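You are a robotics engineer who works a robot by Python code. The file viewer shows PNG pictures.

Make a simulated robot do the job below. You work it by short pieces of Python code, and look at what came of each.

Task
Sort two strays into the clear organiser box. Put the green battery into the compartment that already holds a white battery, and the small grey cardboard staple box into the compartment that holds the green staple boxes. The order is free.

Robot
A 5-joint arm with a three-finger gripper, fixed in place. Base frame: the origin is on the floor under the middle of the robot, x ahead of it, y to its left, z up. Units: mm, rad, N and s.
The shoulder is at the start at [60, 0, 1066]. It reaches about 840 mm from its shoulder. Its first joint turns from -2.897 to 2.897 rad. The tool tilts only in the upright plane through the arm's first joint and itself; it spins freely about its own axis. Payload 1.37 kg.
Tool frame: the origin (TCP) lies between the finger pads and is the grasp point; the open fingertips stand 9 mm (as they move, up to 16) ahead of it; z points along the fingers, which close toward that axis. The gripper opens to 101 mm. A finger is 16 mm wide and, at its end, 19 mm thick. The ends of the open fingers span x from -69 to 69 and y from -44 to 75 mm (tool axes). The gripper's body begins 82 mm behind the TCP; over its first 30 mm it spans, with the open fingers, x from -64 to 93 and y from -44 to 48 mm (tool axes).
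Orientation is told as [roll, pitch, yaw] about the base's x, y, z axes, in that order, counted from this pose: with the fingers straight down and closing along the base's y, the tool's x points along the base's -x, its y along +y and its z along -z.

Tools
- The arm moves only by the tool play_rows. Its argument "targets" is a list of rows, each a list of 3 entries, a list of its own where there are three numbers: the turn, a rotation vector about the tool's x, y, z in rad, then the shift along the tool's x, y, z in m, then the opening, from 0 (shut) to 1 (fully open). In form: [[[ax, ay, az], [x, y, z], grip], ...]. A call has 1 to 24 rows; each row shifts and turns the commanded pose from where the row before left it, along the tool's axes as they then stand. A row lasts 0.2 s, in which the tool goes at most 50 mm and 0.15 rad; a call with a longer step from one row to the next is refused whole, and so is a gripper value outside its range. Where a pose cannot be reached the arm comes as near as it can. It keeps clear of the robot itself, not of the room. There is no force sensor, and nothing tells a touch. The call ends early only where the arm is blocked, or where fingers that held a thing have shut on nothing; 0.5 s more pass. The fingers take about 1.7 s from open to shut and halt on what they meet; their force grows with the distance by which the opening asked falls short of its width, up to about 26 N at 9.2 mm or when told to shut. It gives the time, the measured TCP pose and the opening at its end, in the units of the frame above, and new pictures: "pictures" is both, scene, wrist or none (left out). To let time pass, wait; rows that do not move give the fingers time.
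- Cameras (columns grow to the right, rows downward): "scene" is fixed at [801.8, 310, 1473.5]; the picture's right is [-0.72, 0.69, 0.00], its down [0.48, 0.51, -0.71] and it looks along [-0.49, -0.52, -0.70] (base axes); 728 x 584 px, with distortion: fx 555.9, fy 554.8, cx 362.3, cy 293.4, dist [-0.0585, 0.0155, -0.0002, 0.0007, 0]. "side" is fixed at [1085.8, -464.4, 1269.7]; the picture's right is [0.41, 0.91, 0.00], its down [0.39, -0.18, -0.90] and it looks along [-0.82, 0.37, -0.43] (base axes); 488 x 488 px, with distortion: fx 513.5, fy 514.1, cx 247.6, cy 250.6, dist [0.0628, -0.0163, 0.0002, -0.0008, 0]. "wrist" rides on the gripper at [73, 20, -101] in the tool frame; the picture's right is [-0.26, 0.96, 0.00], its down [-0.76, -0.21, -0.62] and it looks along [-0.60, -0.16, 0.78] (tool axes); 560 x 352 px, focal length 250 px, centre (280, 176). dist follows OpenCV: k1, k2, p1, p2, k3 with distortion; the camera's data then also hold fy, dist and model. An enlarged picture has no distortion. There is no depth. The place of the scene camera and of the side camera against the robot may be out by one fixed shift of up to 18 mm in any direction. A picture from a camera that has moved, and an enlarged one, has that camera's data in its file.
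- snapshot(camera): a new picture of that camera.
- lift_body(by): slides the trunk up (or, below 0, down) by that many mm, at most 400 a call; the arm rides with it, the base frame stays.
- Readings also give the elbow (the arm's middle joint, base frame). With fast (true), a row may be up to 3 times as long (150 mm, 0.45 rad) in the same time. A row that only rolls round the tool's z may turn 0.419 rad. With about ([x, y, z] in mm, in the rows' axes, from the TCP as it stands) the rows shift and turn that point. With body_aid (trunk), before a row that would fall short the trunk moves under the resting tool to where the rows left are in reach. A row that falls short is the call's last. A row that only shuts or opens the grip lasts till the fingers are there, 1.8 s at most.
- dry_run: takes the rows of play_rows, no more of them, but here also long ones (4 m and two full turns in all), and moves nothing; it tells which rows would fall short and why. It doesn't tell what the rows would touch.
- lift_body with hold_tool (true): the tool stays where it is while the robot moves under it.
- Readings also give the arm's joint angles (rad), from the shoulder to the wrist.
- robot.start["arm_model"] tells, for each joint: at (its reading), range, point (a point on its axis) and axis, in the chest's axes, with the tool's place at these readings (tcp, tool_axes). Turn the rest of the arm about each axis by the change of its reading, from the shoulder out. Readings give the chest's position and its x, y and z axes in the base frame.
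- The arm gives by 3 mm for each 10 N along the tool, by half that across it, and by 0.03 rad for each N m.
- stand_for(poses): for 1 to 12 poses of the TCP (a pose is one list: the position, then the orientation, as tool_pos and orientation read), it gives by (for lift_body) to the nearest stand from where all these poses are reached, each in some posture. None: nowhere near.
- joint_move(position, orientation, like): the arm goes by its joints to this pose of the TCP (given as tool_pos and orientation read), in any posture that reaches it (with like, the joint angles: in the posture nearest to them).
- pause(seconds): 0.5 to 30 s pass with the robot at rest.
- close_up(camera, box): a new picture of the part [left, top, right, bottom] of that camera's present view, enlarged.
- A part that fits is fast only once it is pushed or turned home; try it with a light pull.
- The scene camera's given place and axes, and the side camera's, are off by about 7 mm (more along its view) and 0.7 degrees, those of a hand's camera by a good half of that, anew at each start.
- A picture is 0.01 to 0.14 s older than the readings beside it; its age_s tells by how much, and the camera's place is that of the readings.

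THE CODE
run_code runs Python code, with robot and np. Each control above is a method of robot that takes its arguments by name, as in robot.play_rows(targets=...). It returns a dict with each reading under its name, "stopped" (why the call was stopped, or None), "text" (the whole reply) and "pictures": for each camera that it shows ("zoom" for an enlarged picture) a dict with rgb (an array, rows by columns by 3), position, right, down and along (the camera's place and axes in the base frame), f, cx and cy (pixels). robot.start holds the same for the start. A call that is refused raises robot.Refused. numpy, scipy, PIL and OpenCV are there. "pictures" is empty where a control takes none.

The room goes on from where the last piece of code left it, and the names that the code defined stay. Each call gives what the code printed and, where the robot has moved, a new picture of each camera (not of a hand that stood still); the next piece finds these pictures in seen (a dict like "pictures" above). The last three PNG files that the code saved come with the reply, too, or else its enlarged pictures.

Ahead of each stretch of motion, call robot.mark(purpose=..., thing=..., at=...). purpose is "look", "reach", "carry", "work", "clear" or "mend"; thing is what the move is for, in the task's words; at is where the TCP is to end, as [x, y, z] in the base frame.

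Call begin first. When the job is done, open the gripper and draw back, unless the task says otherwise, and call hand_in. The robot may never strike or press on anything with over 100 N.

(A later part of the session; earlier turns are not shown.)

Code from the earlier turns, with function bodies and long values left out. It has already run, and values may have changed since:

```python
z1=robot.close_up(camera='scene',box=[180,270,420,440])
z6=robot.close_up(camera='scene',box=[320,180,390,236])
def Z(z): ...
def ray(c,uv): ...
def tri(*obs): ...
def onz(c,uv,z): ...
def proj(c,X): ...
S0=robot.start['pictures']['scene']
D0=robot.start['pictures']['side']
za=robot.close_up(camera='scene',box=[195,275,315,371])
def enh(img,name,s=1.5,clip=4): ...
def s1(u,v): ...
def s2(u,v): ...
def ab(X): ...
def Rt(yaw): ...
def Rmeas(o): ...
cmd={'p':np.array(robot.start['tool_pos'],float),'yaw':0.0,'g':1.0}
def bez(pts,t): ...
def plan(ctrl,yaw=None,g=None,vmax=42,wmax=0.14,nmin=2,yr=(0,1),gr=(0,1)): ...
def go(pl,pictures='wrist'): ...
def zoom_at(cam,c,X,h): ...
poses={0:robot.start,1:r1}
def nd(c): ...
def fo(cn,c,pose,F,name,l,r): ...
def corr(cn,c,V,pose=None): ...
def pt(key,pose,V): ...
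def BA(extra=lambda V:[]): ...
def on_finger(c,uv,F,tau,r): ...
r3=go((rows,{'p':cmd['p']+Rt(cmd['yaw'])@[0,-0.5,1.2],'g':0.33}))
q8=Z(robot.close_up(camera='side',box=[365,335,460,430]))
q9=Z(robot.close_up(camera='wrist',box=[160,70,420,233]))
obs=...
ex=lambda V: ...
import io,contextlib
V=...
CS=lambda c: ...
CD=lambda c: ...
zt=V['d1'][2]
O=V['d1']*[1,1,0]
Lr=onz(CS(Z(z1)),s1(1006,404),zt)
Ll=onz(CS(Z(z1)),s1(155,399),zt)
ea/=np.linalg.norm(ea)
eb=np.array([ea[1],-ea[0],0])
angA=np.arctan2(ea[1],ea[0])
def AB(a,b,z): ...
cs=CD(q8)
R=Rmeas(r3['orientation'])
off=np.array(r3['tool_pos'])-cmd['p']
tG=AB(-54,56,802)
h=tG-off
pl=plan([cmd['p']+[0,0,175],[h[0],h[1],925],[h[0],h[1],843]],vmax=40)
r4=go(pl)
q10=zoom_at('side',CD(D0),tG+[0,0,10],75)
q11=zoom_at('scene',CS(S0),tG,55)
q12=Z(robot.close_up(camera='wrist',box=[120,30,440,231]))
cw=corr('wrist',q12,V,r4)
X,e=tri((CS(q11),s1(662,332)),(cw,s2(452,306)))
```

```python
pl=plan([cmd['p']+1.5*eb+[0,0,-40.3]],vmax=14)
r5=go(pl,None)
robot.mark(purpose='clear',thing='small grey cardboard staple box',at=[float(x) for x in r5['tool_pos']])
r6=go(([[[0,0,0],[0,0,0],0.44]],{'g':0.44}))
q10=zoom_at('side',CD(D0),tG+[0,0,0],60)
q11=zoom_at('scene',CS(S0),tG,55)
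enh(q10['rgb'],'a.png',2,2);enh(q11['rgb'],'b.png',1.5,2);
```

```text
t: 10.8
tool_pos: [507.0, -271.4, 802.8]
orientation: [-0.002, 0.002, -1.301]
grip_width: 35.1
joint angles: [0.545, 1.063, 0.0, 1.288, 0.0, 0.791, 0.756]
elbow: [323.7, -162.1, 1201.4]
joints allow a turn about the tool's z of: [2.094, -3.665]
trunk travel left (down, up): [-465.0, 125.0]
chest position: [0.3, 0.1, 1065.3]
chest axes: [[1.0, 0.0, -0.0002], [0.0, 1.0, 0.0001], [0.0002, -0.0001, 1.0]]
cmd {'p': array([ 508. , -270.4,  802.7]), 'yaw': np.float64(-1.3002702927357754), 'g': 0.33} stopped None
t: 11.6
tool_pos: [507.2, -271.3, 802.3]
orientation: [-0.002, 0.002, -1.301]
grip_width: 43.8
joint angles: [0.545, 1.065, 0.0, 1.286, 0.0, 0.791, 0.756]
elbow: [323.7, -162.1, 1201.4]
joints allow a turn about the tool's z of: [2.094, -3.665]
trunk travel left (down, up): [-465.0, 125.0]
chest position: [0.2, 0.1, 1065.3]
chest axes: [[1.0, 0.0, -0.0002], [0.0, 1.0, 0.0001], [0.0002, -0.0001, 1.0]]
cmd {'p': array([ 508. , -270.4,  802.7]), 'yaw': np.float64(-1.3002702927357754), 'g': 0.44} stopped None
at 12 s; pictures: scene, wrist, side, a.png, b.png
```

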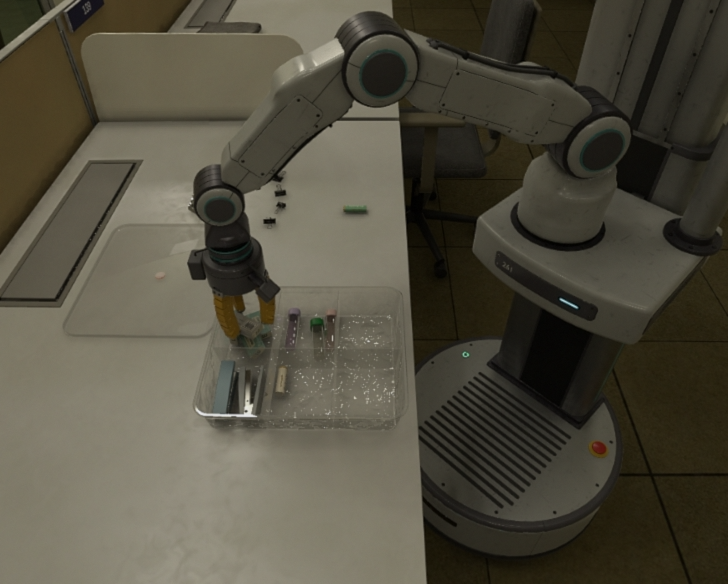

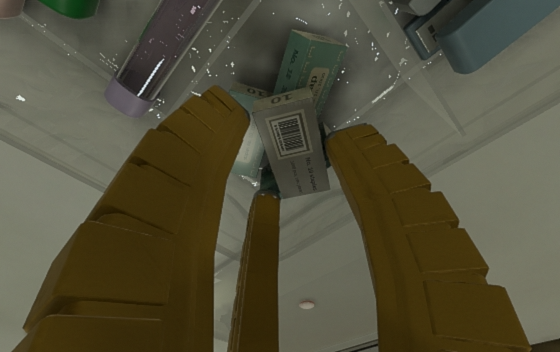

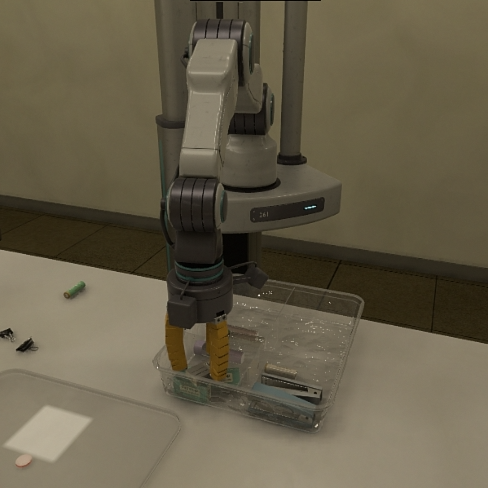

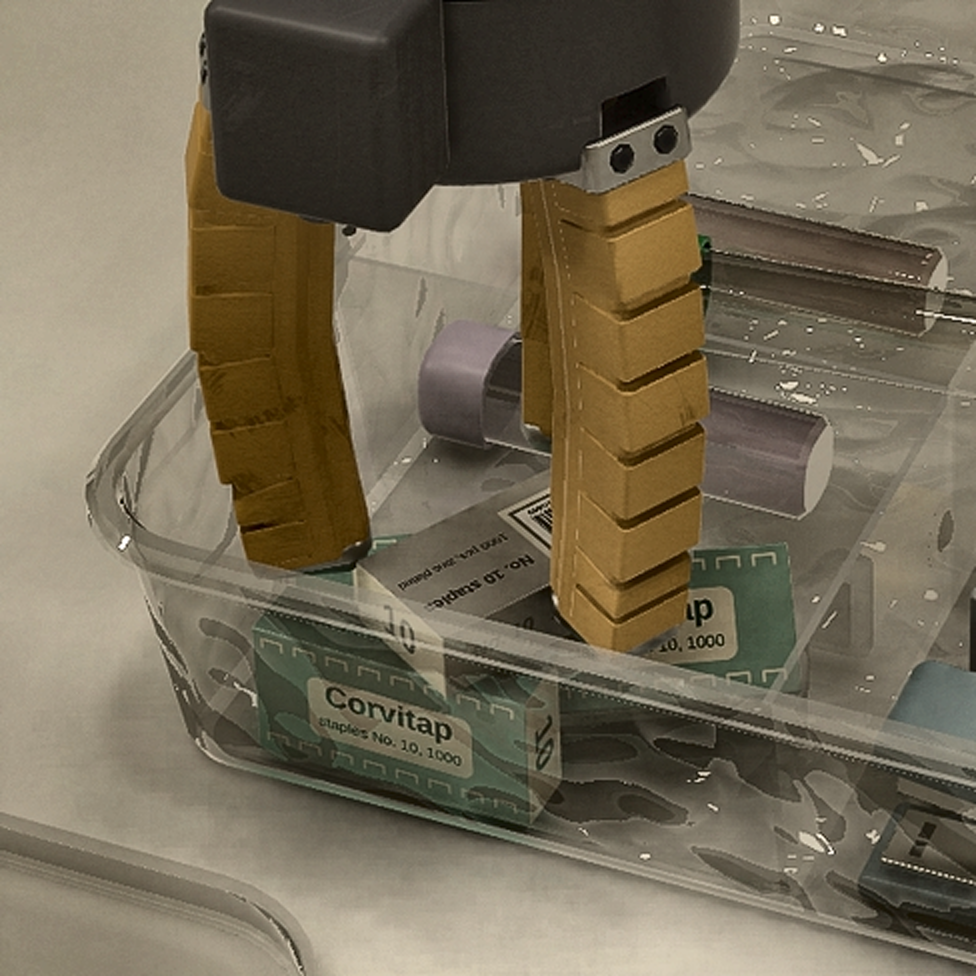

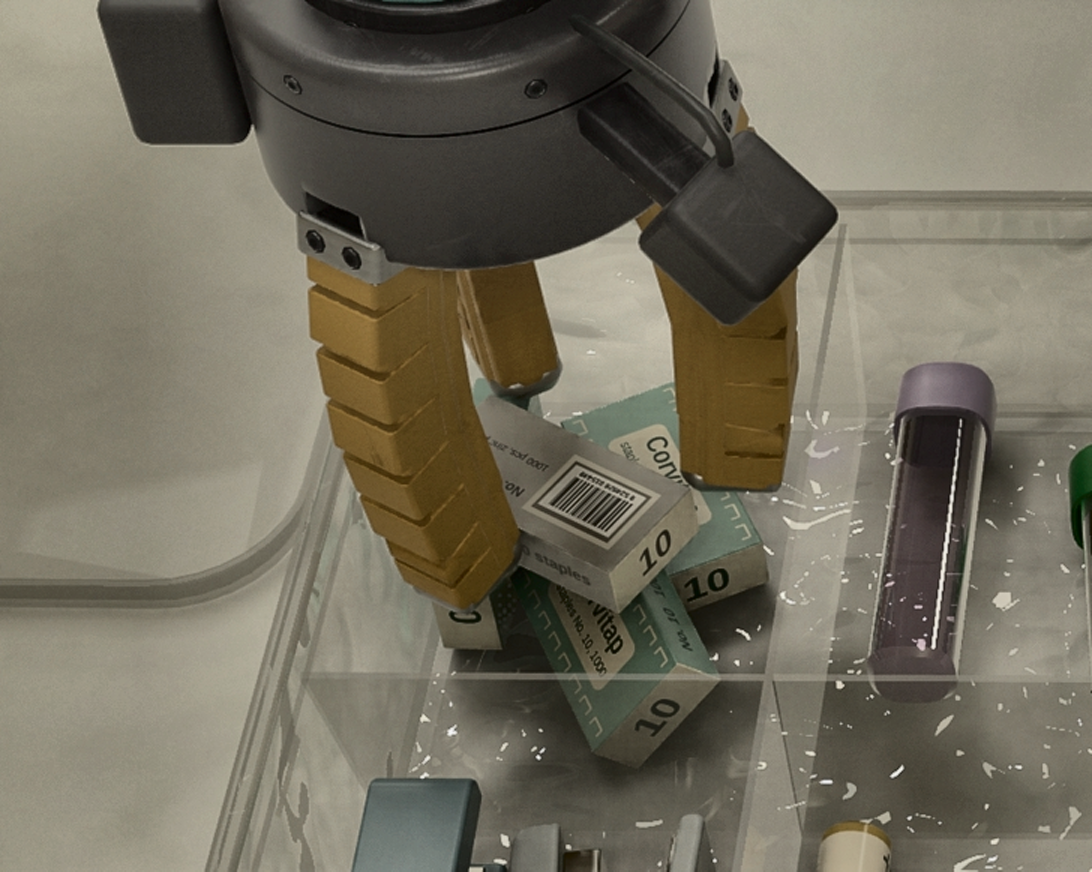

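```python
zb0=759.5
Pp=onz(CS(Z(z6)),(247,299),zb0);Pm=onz(CS(Z(z6)),(484,301),zb0);print(Pp,Pm,np.linalg.norm(Pp-Pm))
cBat=(Pp+Pm)/2;ax=Pm-Pp;yawT=np.arctan2(ax[1],ax[0])-np.pi;print(cBat,np.degrees(yawT))
tT=cBat-4*Rt(yawT)[:,1];tT[2]=768
p0=cmd['p'].copy()
pl=plan([p0+[0,0,70],p0+[0,0,130],[tT[0]+60,tT[1]+25,930],[tT[0],tT[1],900],[tT[0],tT[1],812]],yawT,0.40,vmax=40,yr=(0.15,0.92),gr=(0.3,0.31))
print(len(pl[0]));print(np.array([ab(q) for q in pl[2]]))
print(robot.dry_run(targets=pl[0]+[[[0,0,0],[0,0,0.046],0.4]])['text'])
```

```text
[ 153.3 -422.9  759.5] [ 118.9 -388.   759.5] 48.93989149804998
[ 136.1 -405.4  759.5] -45.387413166367665
17
[[ -51.3   57.1  802.7]
 [ -51.3   57.1  807.4]
 [ -51.1   56.7  821.3]
 [ -49.    52.2  843.9]
 [ -40.6   34.7  869.6]
 [ -25.9    3.6  888.8]
 [  -9.7  -30.7  899.8]
 [   6.9  -66.   906.2]
 [  23.7 -101.7  909.4]
 [  40.5 -137.5  909.8]
 [  57.2 -173.2  907.6]
 [  73.7 -208.8  902.2]
 [  89.7 -243.5  892.5]
 [ 104.6 -275.9  875.6]
 [ 113.7 -296.3  852.3]
 [ 116.8 -303.4  830.5]
 [ 117.4 -304.6  816.7]
 [ 117.4 -304.7  812. ]]
every row is in reach
at 12 s; pictures: scene, wrist, side
```

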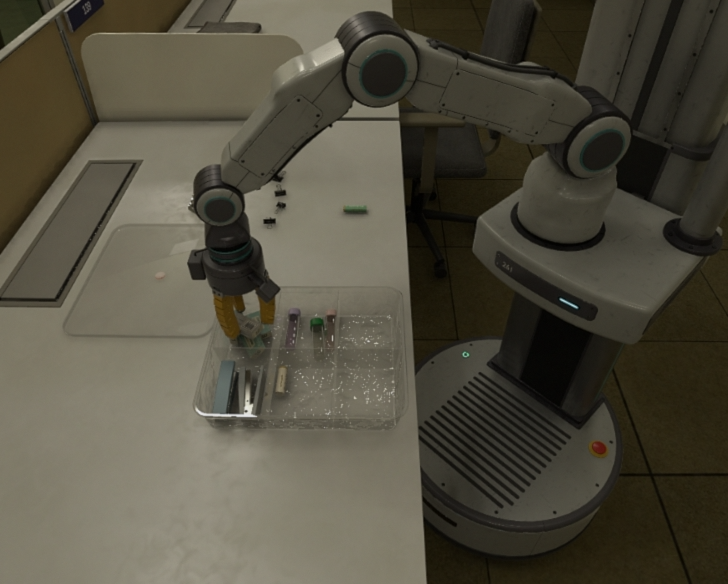

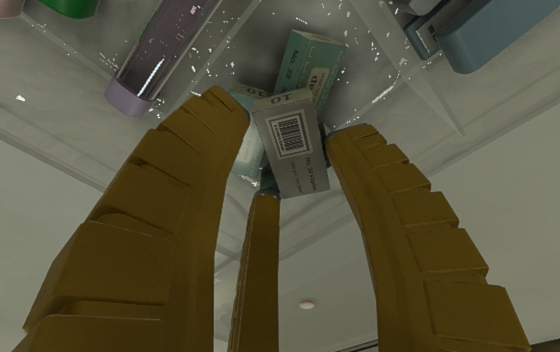

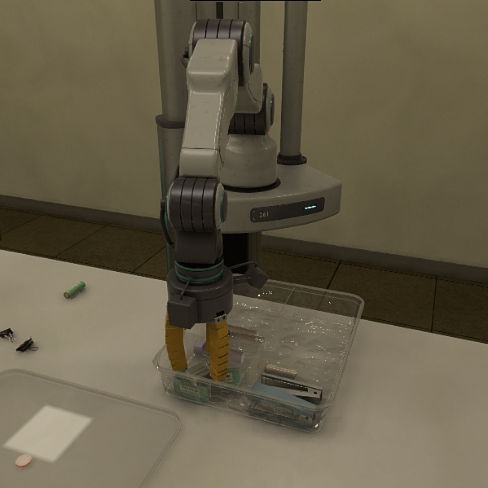

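```python
robot.mark(purpose='reach',thing='green battery',at=[float(x) for x in tT])
r7=go(pl)
q13=zoom_at('side',CD(D0),tT+[0,0,20],40)
q14=zoom_at('scene',CS(S0),tT+[0,0,20],35)
q15=Z(robot.close_up(camera='wrist',box=[150,55,420,225]))
enh(q13['rgb'],'a.png',2,2);enh(q14['rgb'],'b.png',1.5,2);enh(q15['rgb'],'c.png',2,2);
```

```text
t: 16.0
tool_pos: [132.1, -411.3, 812.5]
orientation: [0.001, 0.002, -0.793]
grip_width: 39.9
joint angles: [1.395, 0.824, 0.0, 1.871, 0.0, 0.449, -0.604]
elbow: [108.1, -267.2, 1268.4]
joints allow a turn about the tool's z of: [3.491, -2.269]
trunk travel left (down, up): [-465.0, 125.0]
chest position: [-1.7, -1.0, 1065.1]
chest axes: [[1.0, 0.0, 0.0009], [0.0, 1.0, 0.0006], [-0.0009, -0.0006, 1.0]]
cmd {'p': array([ 133.3, -408.3,  812. ]), 'yaw': np.float64(-0.7921597987161406), 'g': 0.4} stopped None
at 16 s; pictures: scene, wrist, side, a.png, b.png, c.png
```

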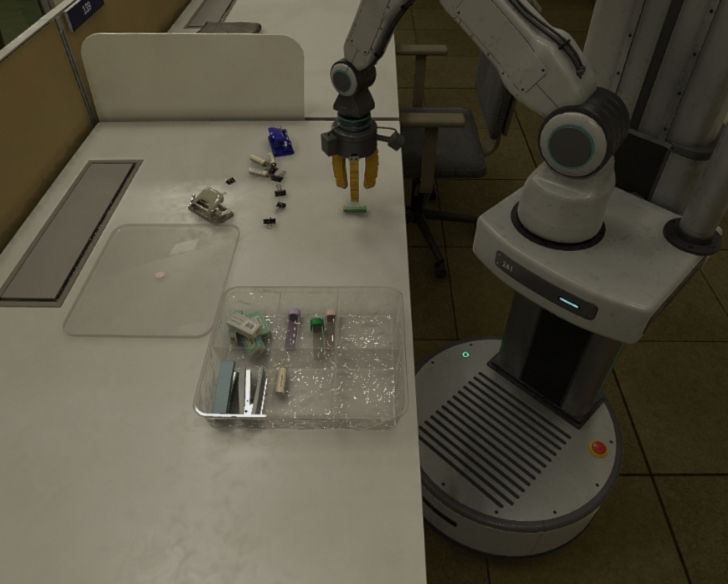

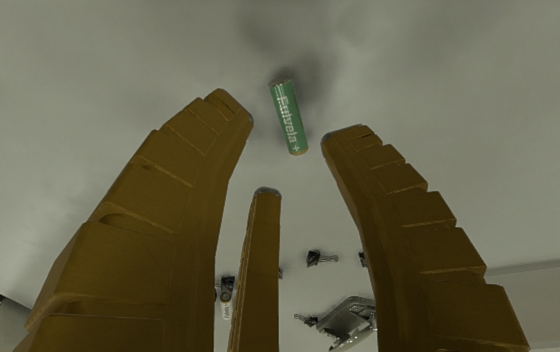

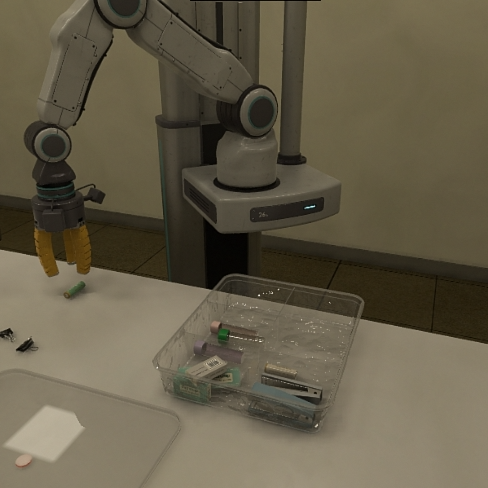

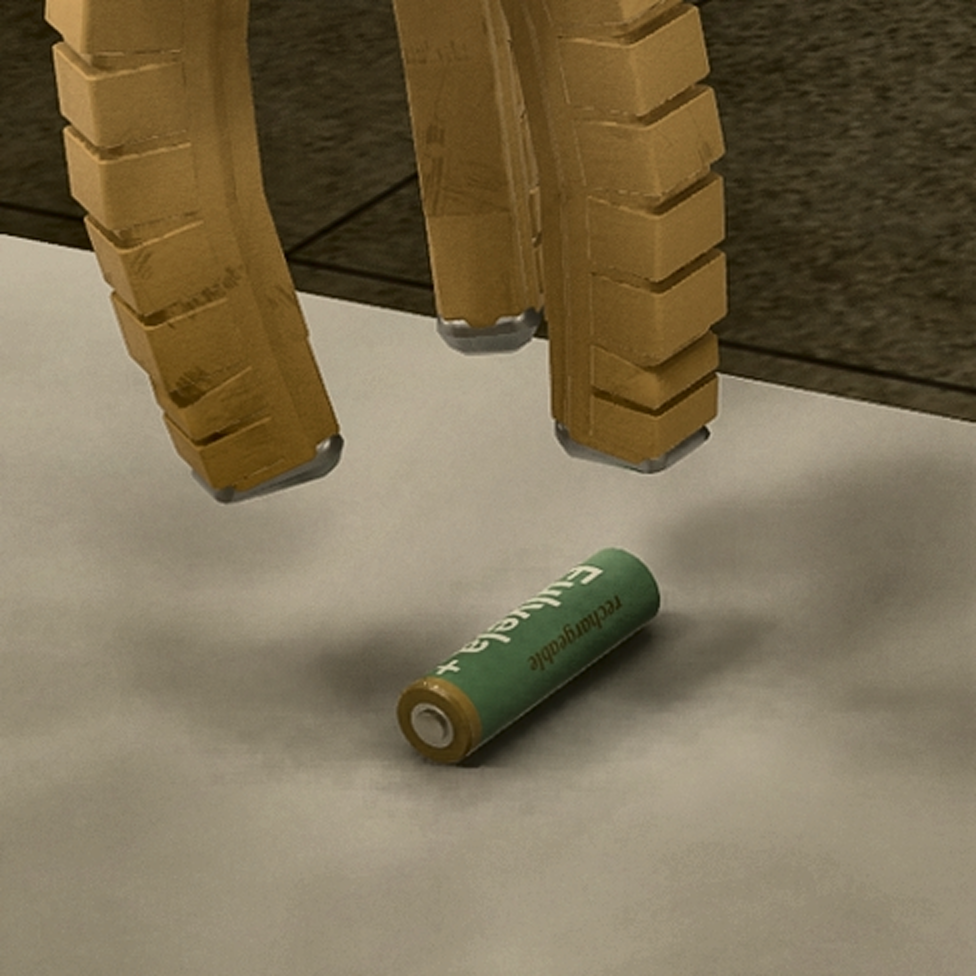

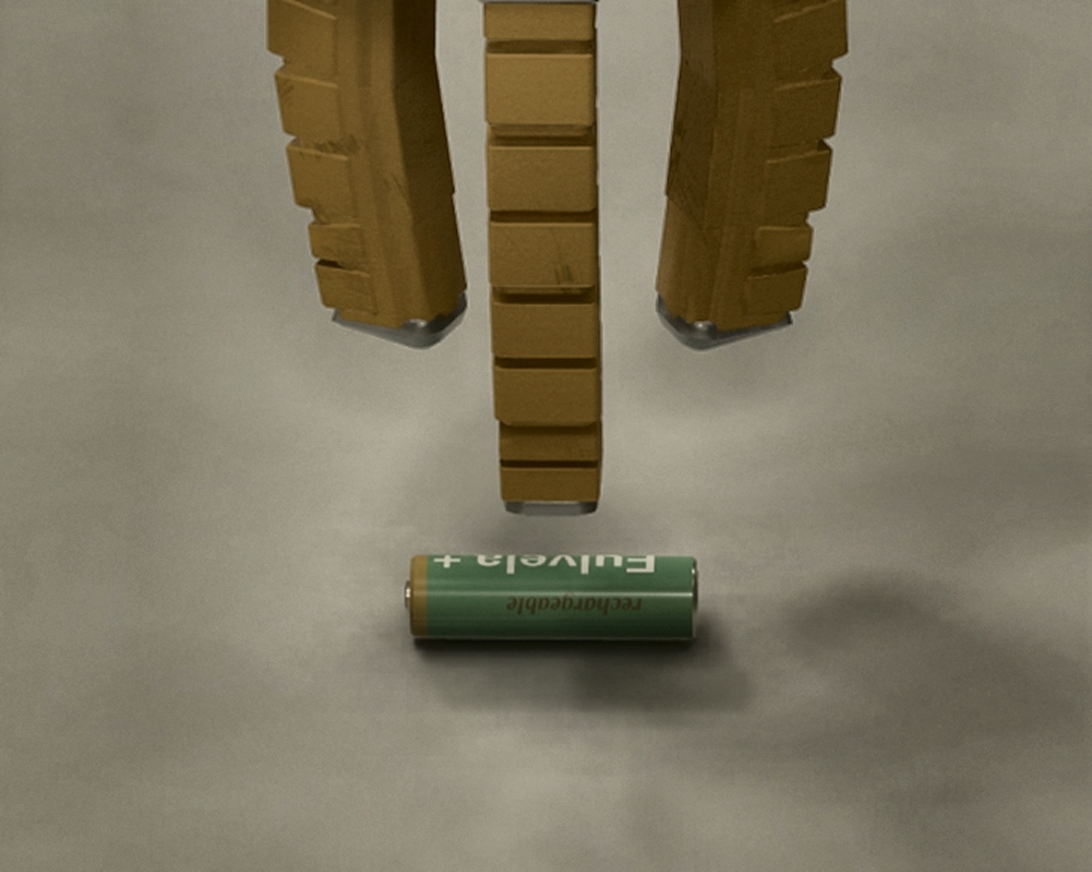

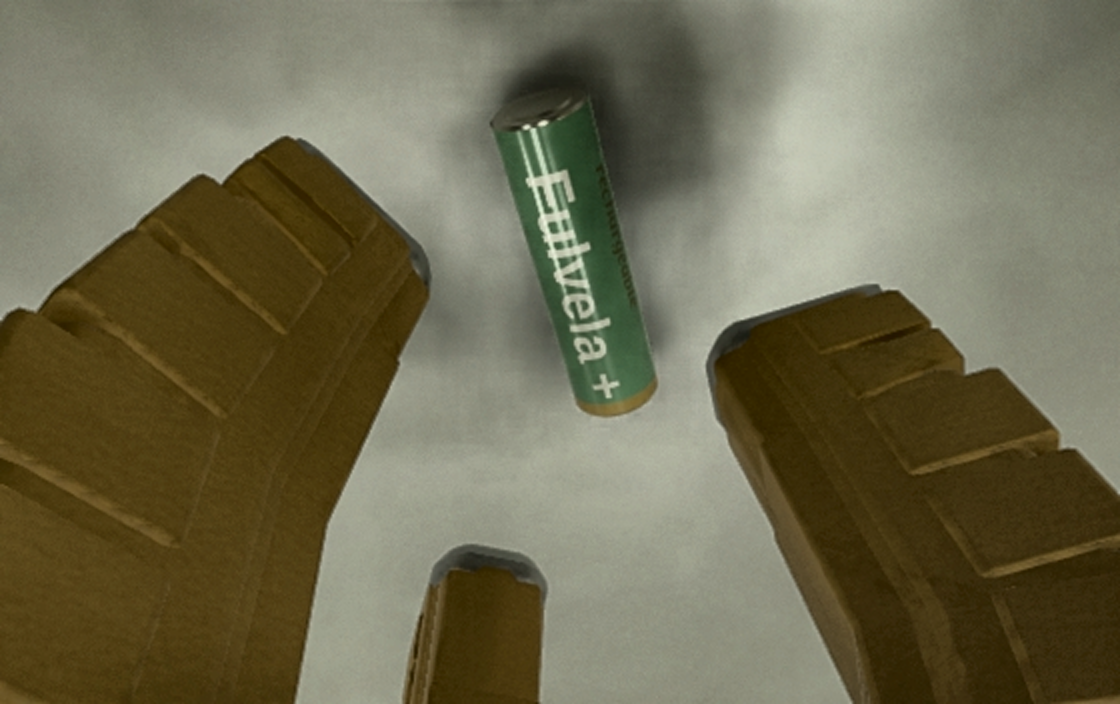

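```python
cw=corr('wrist',q15,V,r7);R=Rmeas(r7['orientation']);p=np.array(r7['tool_pos'])
T=lambda X:R.T@(X-p)
X,e=tri((CS(q14),s1(447,560)),(CD(q13),s2(448,665)),(cw,s2(606,386)));print('plus',X,T(X),e)
X,e=tri((CS(q14),s1(654,573)),(CD(q13),s2(602,570)),(cw,s2(566,169)));print('E',X,T(X),e)
X,e=tri((CS(q14),s1(698,598)),(cw,s2(541,110)));print('minus',X,T(X),e)
print('plus end',T(onz(cw,s2(617,396),X[2])))
X,e=tri((CS(q14),s1(404,595)),(CD(q13),s2(428,726)));print('nub',X,T(X),e)
for n,a,b in [('F1 L',(509,514),(652,473)),('F1 R',(594,514),(708,438)),('F3 o',(333,321),(222,502)),('F3 i',(425,348),(325,472))]:
    X,e=tri((CS(q14),s1(*a)),(CD(q13),s2(*b)));print(n,X,T(X),e)
qq=Z(robot.close_up(camera='scene',box=[215,115,315,195]))
qq=Z(robot.close_up(camera='scene',box=[195,275,315,371]))
```

```text
plus [ 150.  -419.1  767.5] [-18.2   7.2  45. ] [1.3, 0.5, 1.0]
E [ 127.1 -392.3  766.9] [17.   9.7 45.6] [1.6, 0.5, 1.4]
minus [ 121.1 -387.8  761.6] [24.4  8.5 51. ] [1.9, 1.9]
plus end [-25.4   8.   50.9]
nub [ 154.1 -424.1  759.3] [-24.6   6.6  53.2] [0.1, 0.1]
F1 L [ 164.2 -385.7  800.8] [-4.3 40.8 11.8] [0.1, 0.1]
F1 R [ 154.3 -375.9  800.4] [ 9.7 40.6 12.1] [0.2, 0.2]
F3 o [ 146.9 -447.8  800.8] [-36.4 -15.   11.6] [0.2, 0.2]
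F3 i [ 140.1 -432.1  799.5] [-20.5  -8.9  13. ] [0.1, 0.1]
at 16 s; pictures: 055_zoom.png, 056_zoom.png
```

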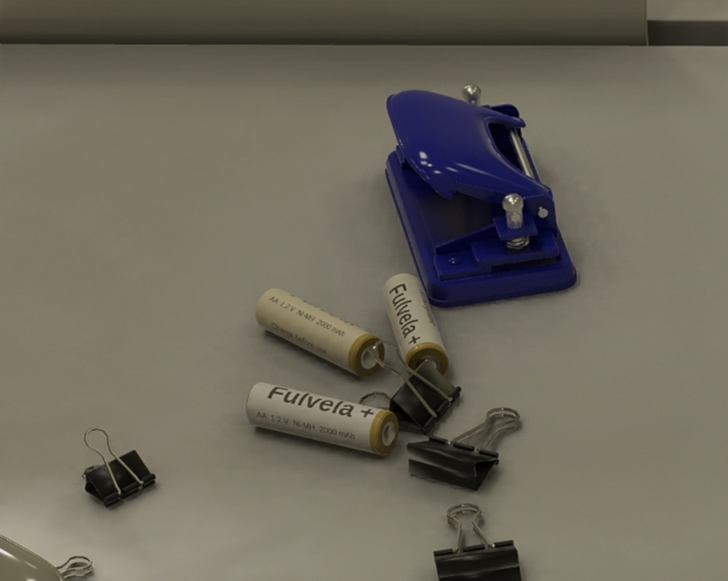

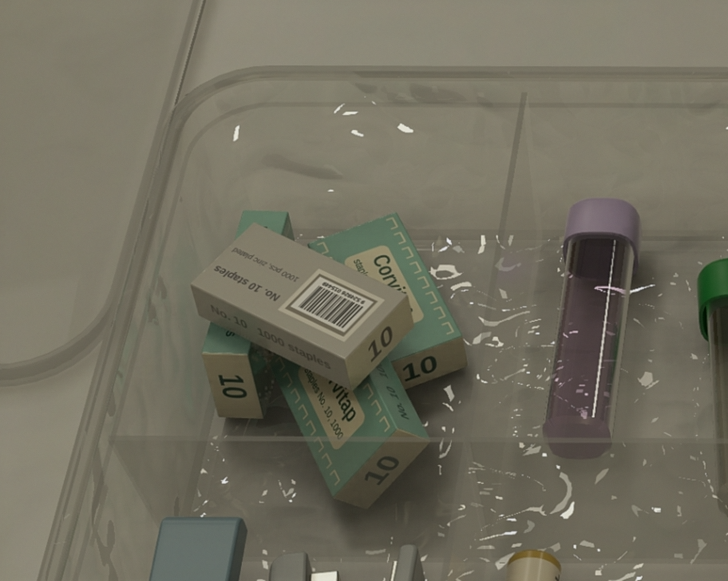

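```python
d=Rt(cmd['yaw'])@[-1.8,3.5,45.0]
pl=plan([cmd['p']+d*[1,1,0.5],cmd['p']+d],vmax=16)
r8=go(pl)
q13=zoom_at('side',CD(D0),tT+[0,0,0],35)
enh(q13['rgb'],'a.png',2,2);
```

```text
t: 17.3
tool_pos: [137.8, -407.9, 765.6]
orientation: [0.003, 0.002, -0.793]
grip_width: 39.9
joint angles: [1.382, 0.939, 0.0, 1.855, 0.0, 0.351, -0.592]
elbow: [113.9, -288.9, 1235.4]
joints allow a turn about the tool's z of: [3.491, -2.269]
trunk travel left (down, up): [-465.0, 125.0]
chest position: [-1.7, -1.1, 1065.1]
chest axes: [[1.0, 0.0, 0.0008], [0.0, 1.0, 0.0006], [-0.0008, -0.0006, 1.0]]
cmd {'p': array([ 137. , -407.1,  767. ]), 'yaw': np.float64(-0.7921597987161406), 'g': 0.4} stopped None
at 17 s; pictures: scene, wrist, side, a.png
```

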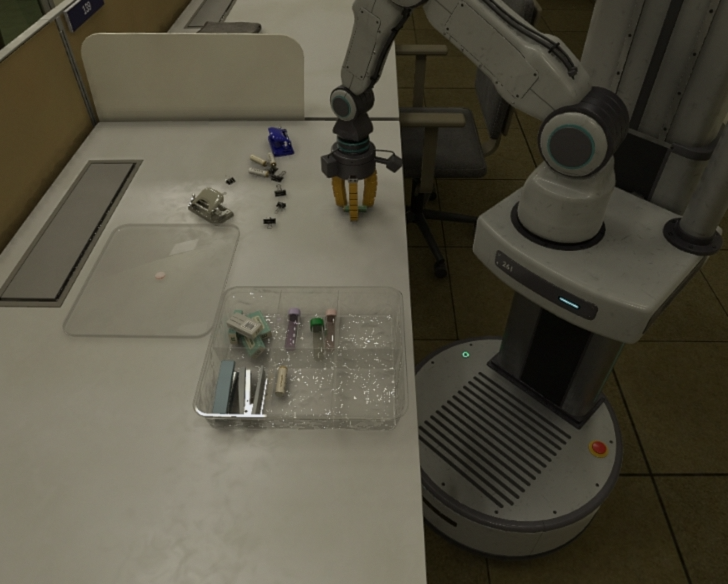

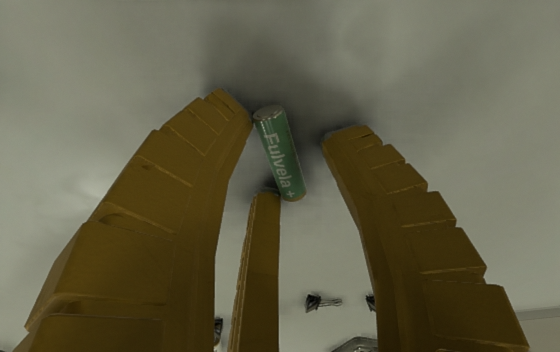

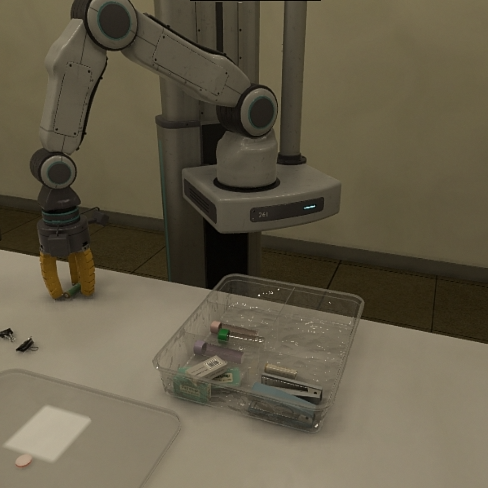

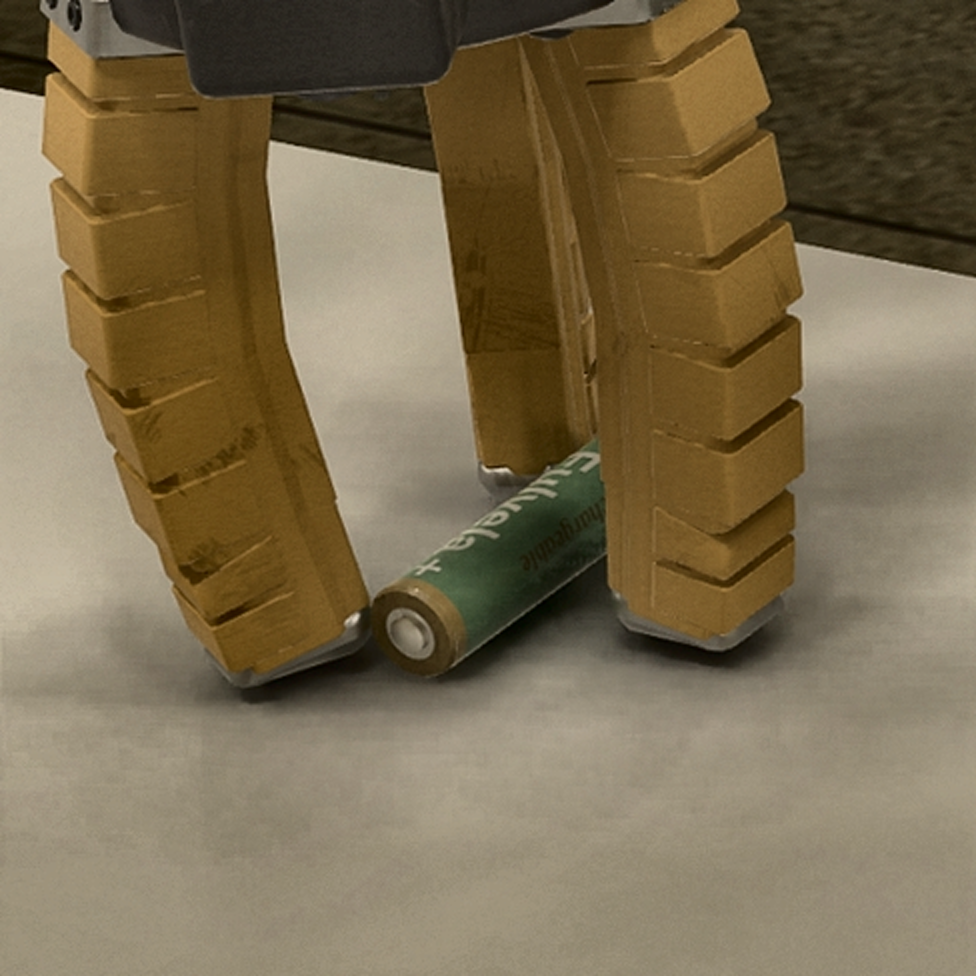

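```python
r9=go(([[[0,0,0],[0,0,0],0.13]],{'g':0.13}))
q13=zoom_at('side',CD(D0),tT+[0,0,0],35)
q15=Z(robot.close_up(camera='wrist',box=[170,75,400,220]))
enh(q13['rgb'],'a.png',2,2);enh(q15['rgb'],'c.png',2,2);
```

```text
t: 18.2
tool_pos: [137.5, -409.5, 767.6]
orientation: [0.003, 0.002, -0.793]
grip_width: 16.1
joint angles: [1.382, 0.935, 0.0, 1.855, 0.0, 0.354, -0.592]
elbow: [114.9, -288.1, 1235.4]
joints allow a turn about the tool's z of: [3.491, -2.269]
trunk travel left (down, up): [-465.0, 125.0]
chest position: [-1.7, -0.9, 1065.1]
chest axes: [[1.0, 0.0, 0.0009], [0.0, 1.0, 0.0005], [-0.0009, -0.0005, 1.0]]
cmd {'p': array([ 137. , -407.1,  767. ]), 'yaw': np.float64(-0.7921597987161406), 'g': 0.13} stopped None
at 18 s; pictures: scene, wrist, side, a.png, c.png
```

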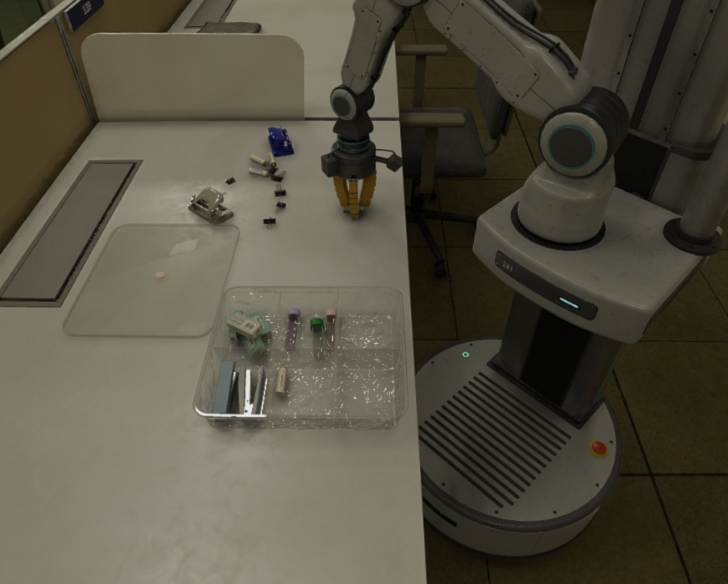

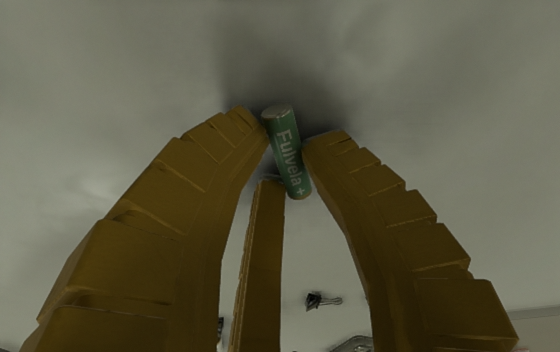

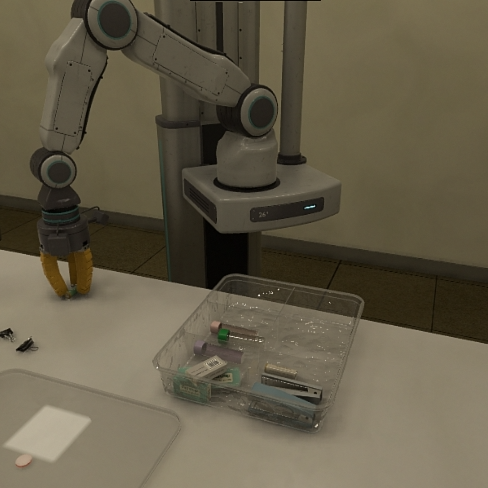

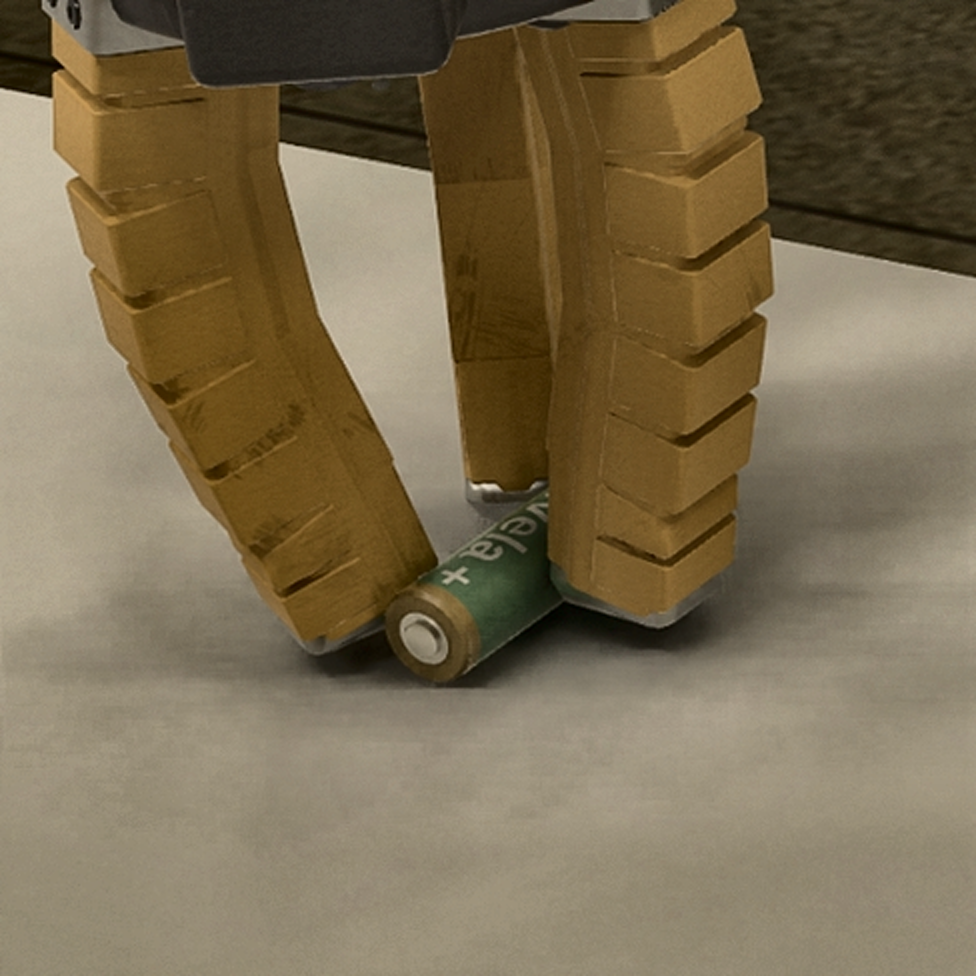

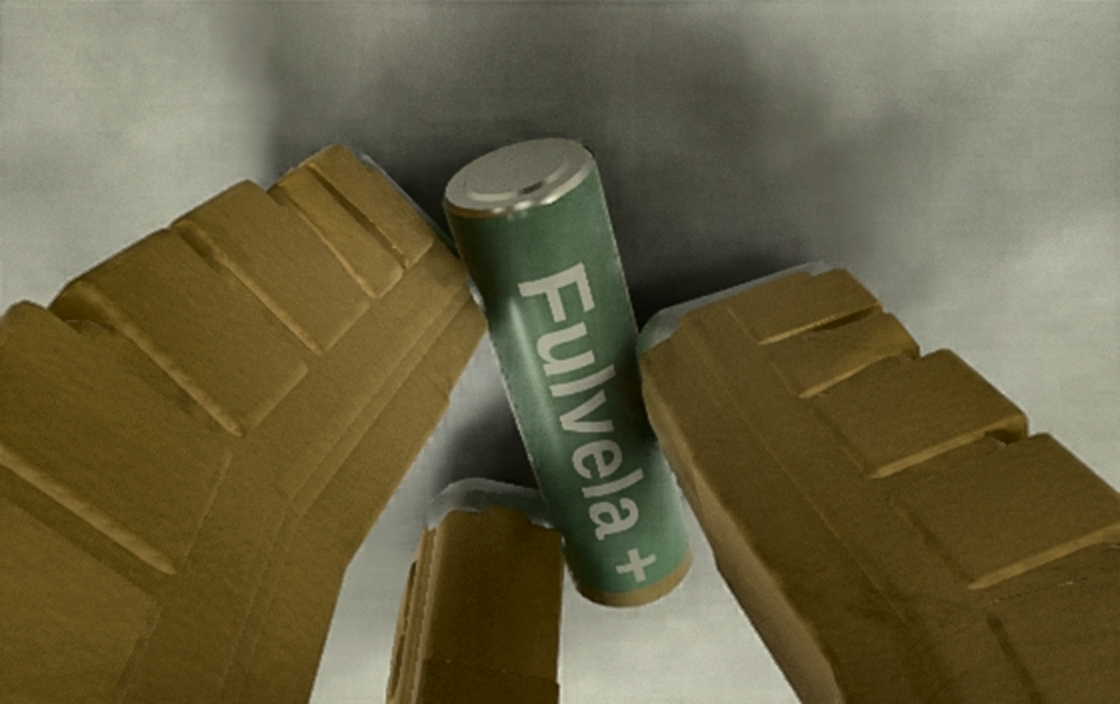

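```python
tW=AB(58,190,771.5);yawW=angA-np.radians(150);print(tW,np.degrees(yawW))
robot.mark(purpose='carry',thing='green battery',at=[float(x) for x in tW])
dirW=(tW-cmd['p'])*[1,1,0];dirW/=np.linalg.norm(dirW)
r10=go(plan([cmd['p']+[0,0,20],cmd['p']+[0,0,36]+6*dirW],vmax=16))
q13=zoom_at('side',CD(D0),tT+[0,0,30],35)
q15=Z(robot.close_up(camera='wrist',box=[170,75,400,220]))
enh(q13['rgb'],'a.png',2,2);enh(q15['rgb'],'c.png',2,2);
```

```text
[524.1 -99.1 771.5] -14.807237287901836
t: 19.3
tool_pos: [141.0, -403.8, 803.2]
orientation: [0.003, 0.002, -0.793]
grip_width: 15.8
joint angles: [1.37, 0.838, 0.0, 1.89, 0.0, 0.417, -0.579]
elbow: [116.8, -268.6, 1265.0]
joints allow a turn about the tool's z of: [3.491, -2.269]
trunk travel left (down, up): [-465.0, 125.0]
chest position: [-1.7, -1.0, 1065.1]
chest axes: [[1.0, 0.0, 0.0009], [0.0, 1.0, 0.0006], [-0.0009, -0.0006, 1.0]]
cmd {'p': array([ 141.7, -403.3,  803. ]), 'yaw': np.float64(-0.7921597987161406), 'g': 0.13} stopped None
at 19 s; pictures: scene, wrist, side, a.png, c.png
```

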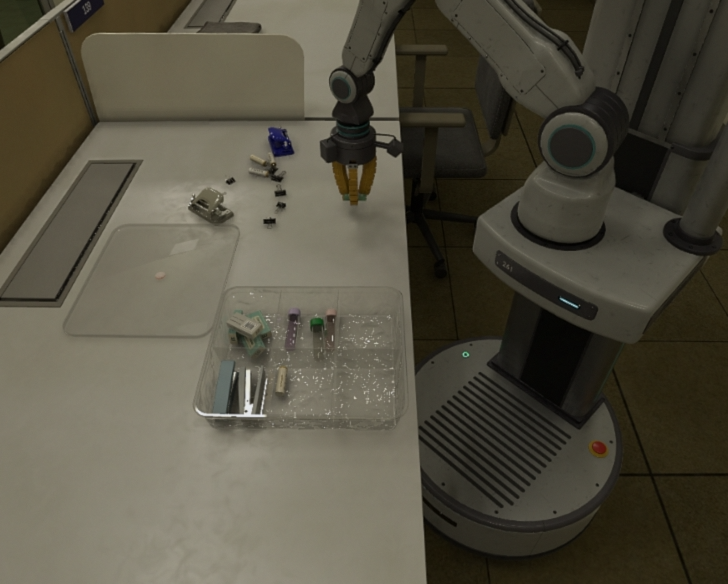

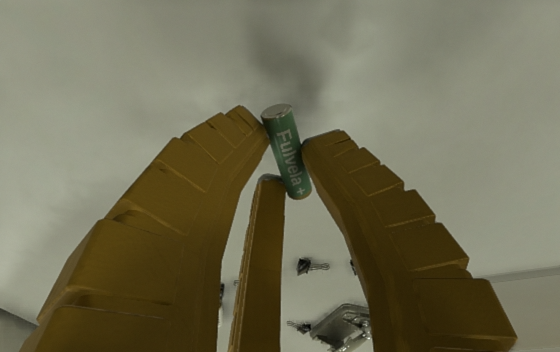

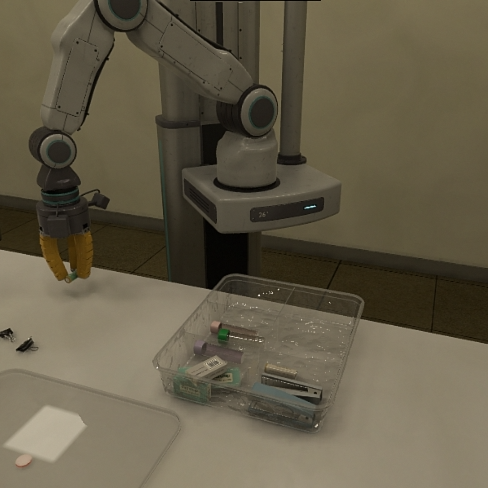

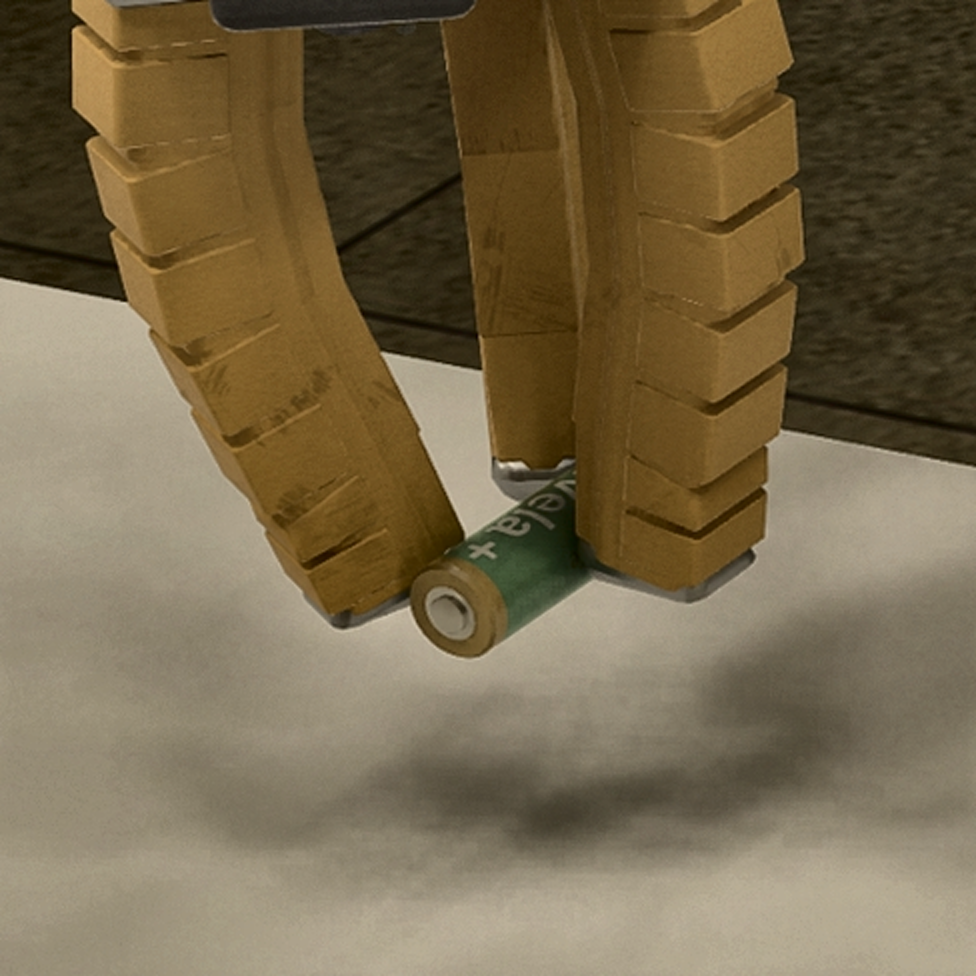

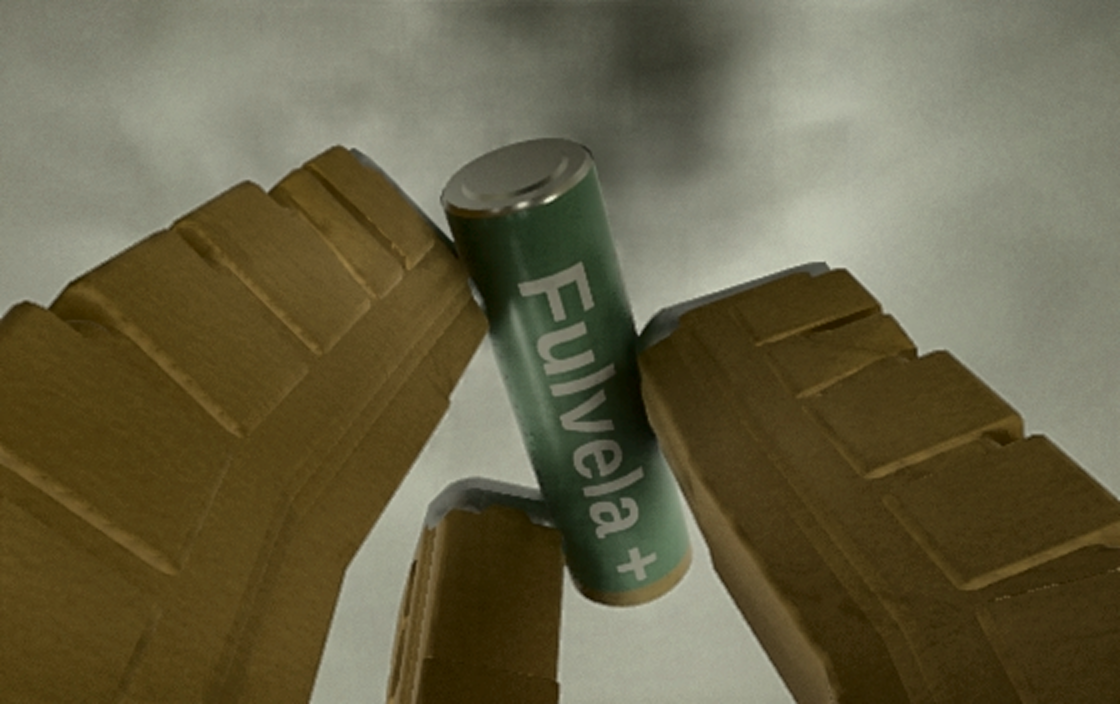

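```python
p0=cmd['p'].copy();h=tW+[0,1.5,0]
pl=plan([p0+40*dirW+[0,0,90],[h[0]-30*dirW[0],h[1]-30*dirW[1],905],[h[0],h[1],832]],yawW,vmax=40)
print(np.array([ab(q) for q in pl[2]]))
dr=robot.dry_run(targets=pl[0]+[[[0,0,0],[0,0,0.062],0.13]])['text'];print(dr)
if 'every row' in dr:
    r11=go(pl)
    q16=zoom_at('side',CD(D0),tW+[0,0,25],70)
    q17=zoom_at('scene',CS(S0),tW+[0,0,25],65)
    q18=Z(robot.close_up(camera='wrist',box=[80,0,480,251]))
    enh(q16['rgb'],'a.png',2,2);enh(q17['rgb'],'b.png',1.5,2);enh(q18['rgb'],'c.png',2,3);print(ab(np.array(r11['tool_pos'])))
```

```text
[[ 114.9 -295.3  803. ]
 [ 114.7 -293.3  806.8]
 [ 113.8 -285.6  816.9]
 [ 111.8 -269.   830.2]
 [ 108.8 -242.6  843.6]
 [ 104.6 -206.4  855.9]
 [ 100.4 -169.3  864.6]
 [  96.1 -131.6  871. ]
 [  91.7  -93.7  875.5]
 [  87.4  -55.6  878.3]
 [  83.   -17.5  879.5]
 [  78.6   20.7  879.2]
 [  74.3   58.8  877.1]
 [  69.9   96.7  872.8]
 [  65.6  134.1  865.3]
 [  62.4  162.3  855.8]
 [  60.3  180.5  845.2]
 [  59.3  189.1  835.8]
 [  59.1  191.1  832. ]]
every row is in reach
t: 24.0
tool_pos: [525.7, -98.9, 833.5]
orientation: [-0.001, 0.001, -0.256]
grip_width: 15.8
joint angles: [0.211, 0.888, 0.0, 1.581, 0.0, 0.672, 0.045]
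elbow: [335.3, -60.1, 1248.4]
joints allow a turn about the tool's z of: [2.967, -2.967]
trunk travel left (down, up): [-465.0, 125.0]
chest position: [0.9, 0.6, 1065.3]
chest axes: [[1.0, 0.0, -0.0003], [0.0, 1.0, -0.0004], [0.0003, 0.0004, 1.0]]
cmd {'p': array([524.1, -97.6, 832. ]), 'yaw': np.float64(-0.25843504379796256), 'g': 0.13} stopped None
[ 57.  191.3 833.5]
at 24 s; pictures: scene, wrist, side, a.png, b.png, c.png
```

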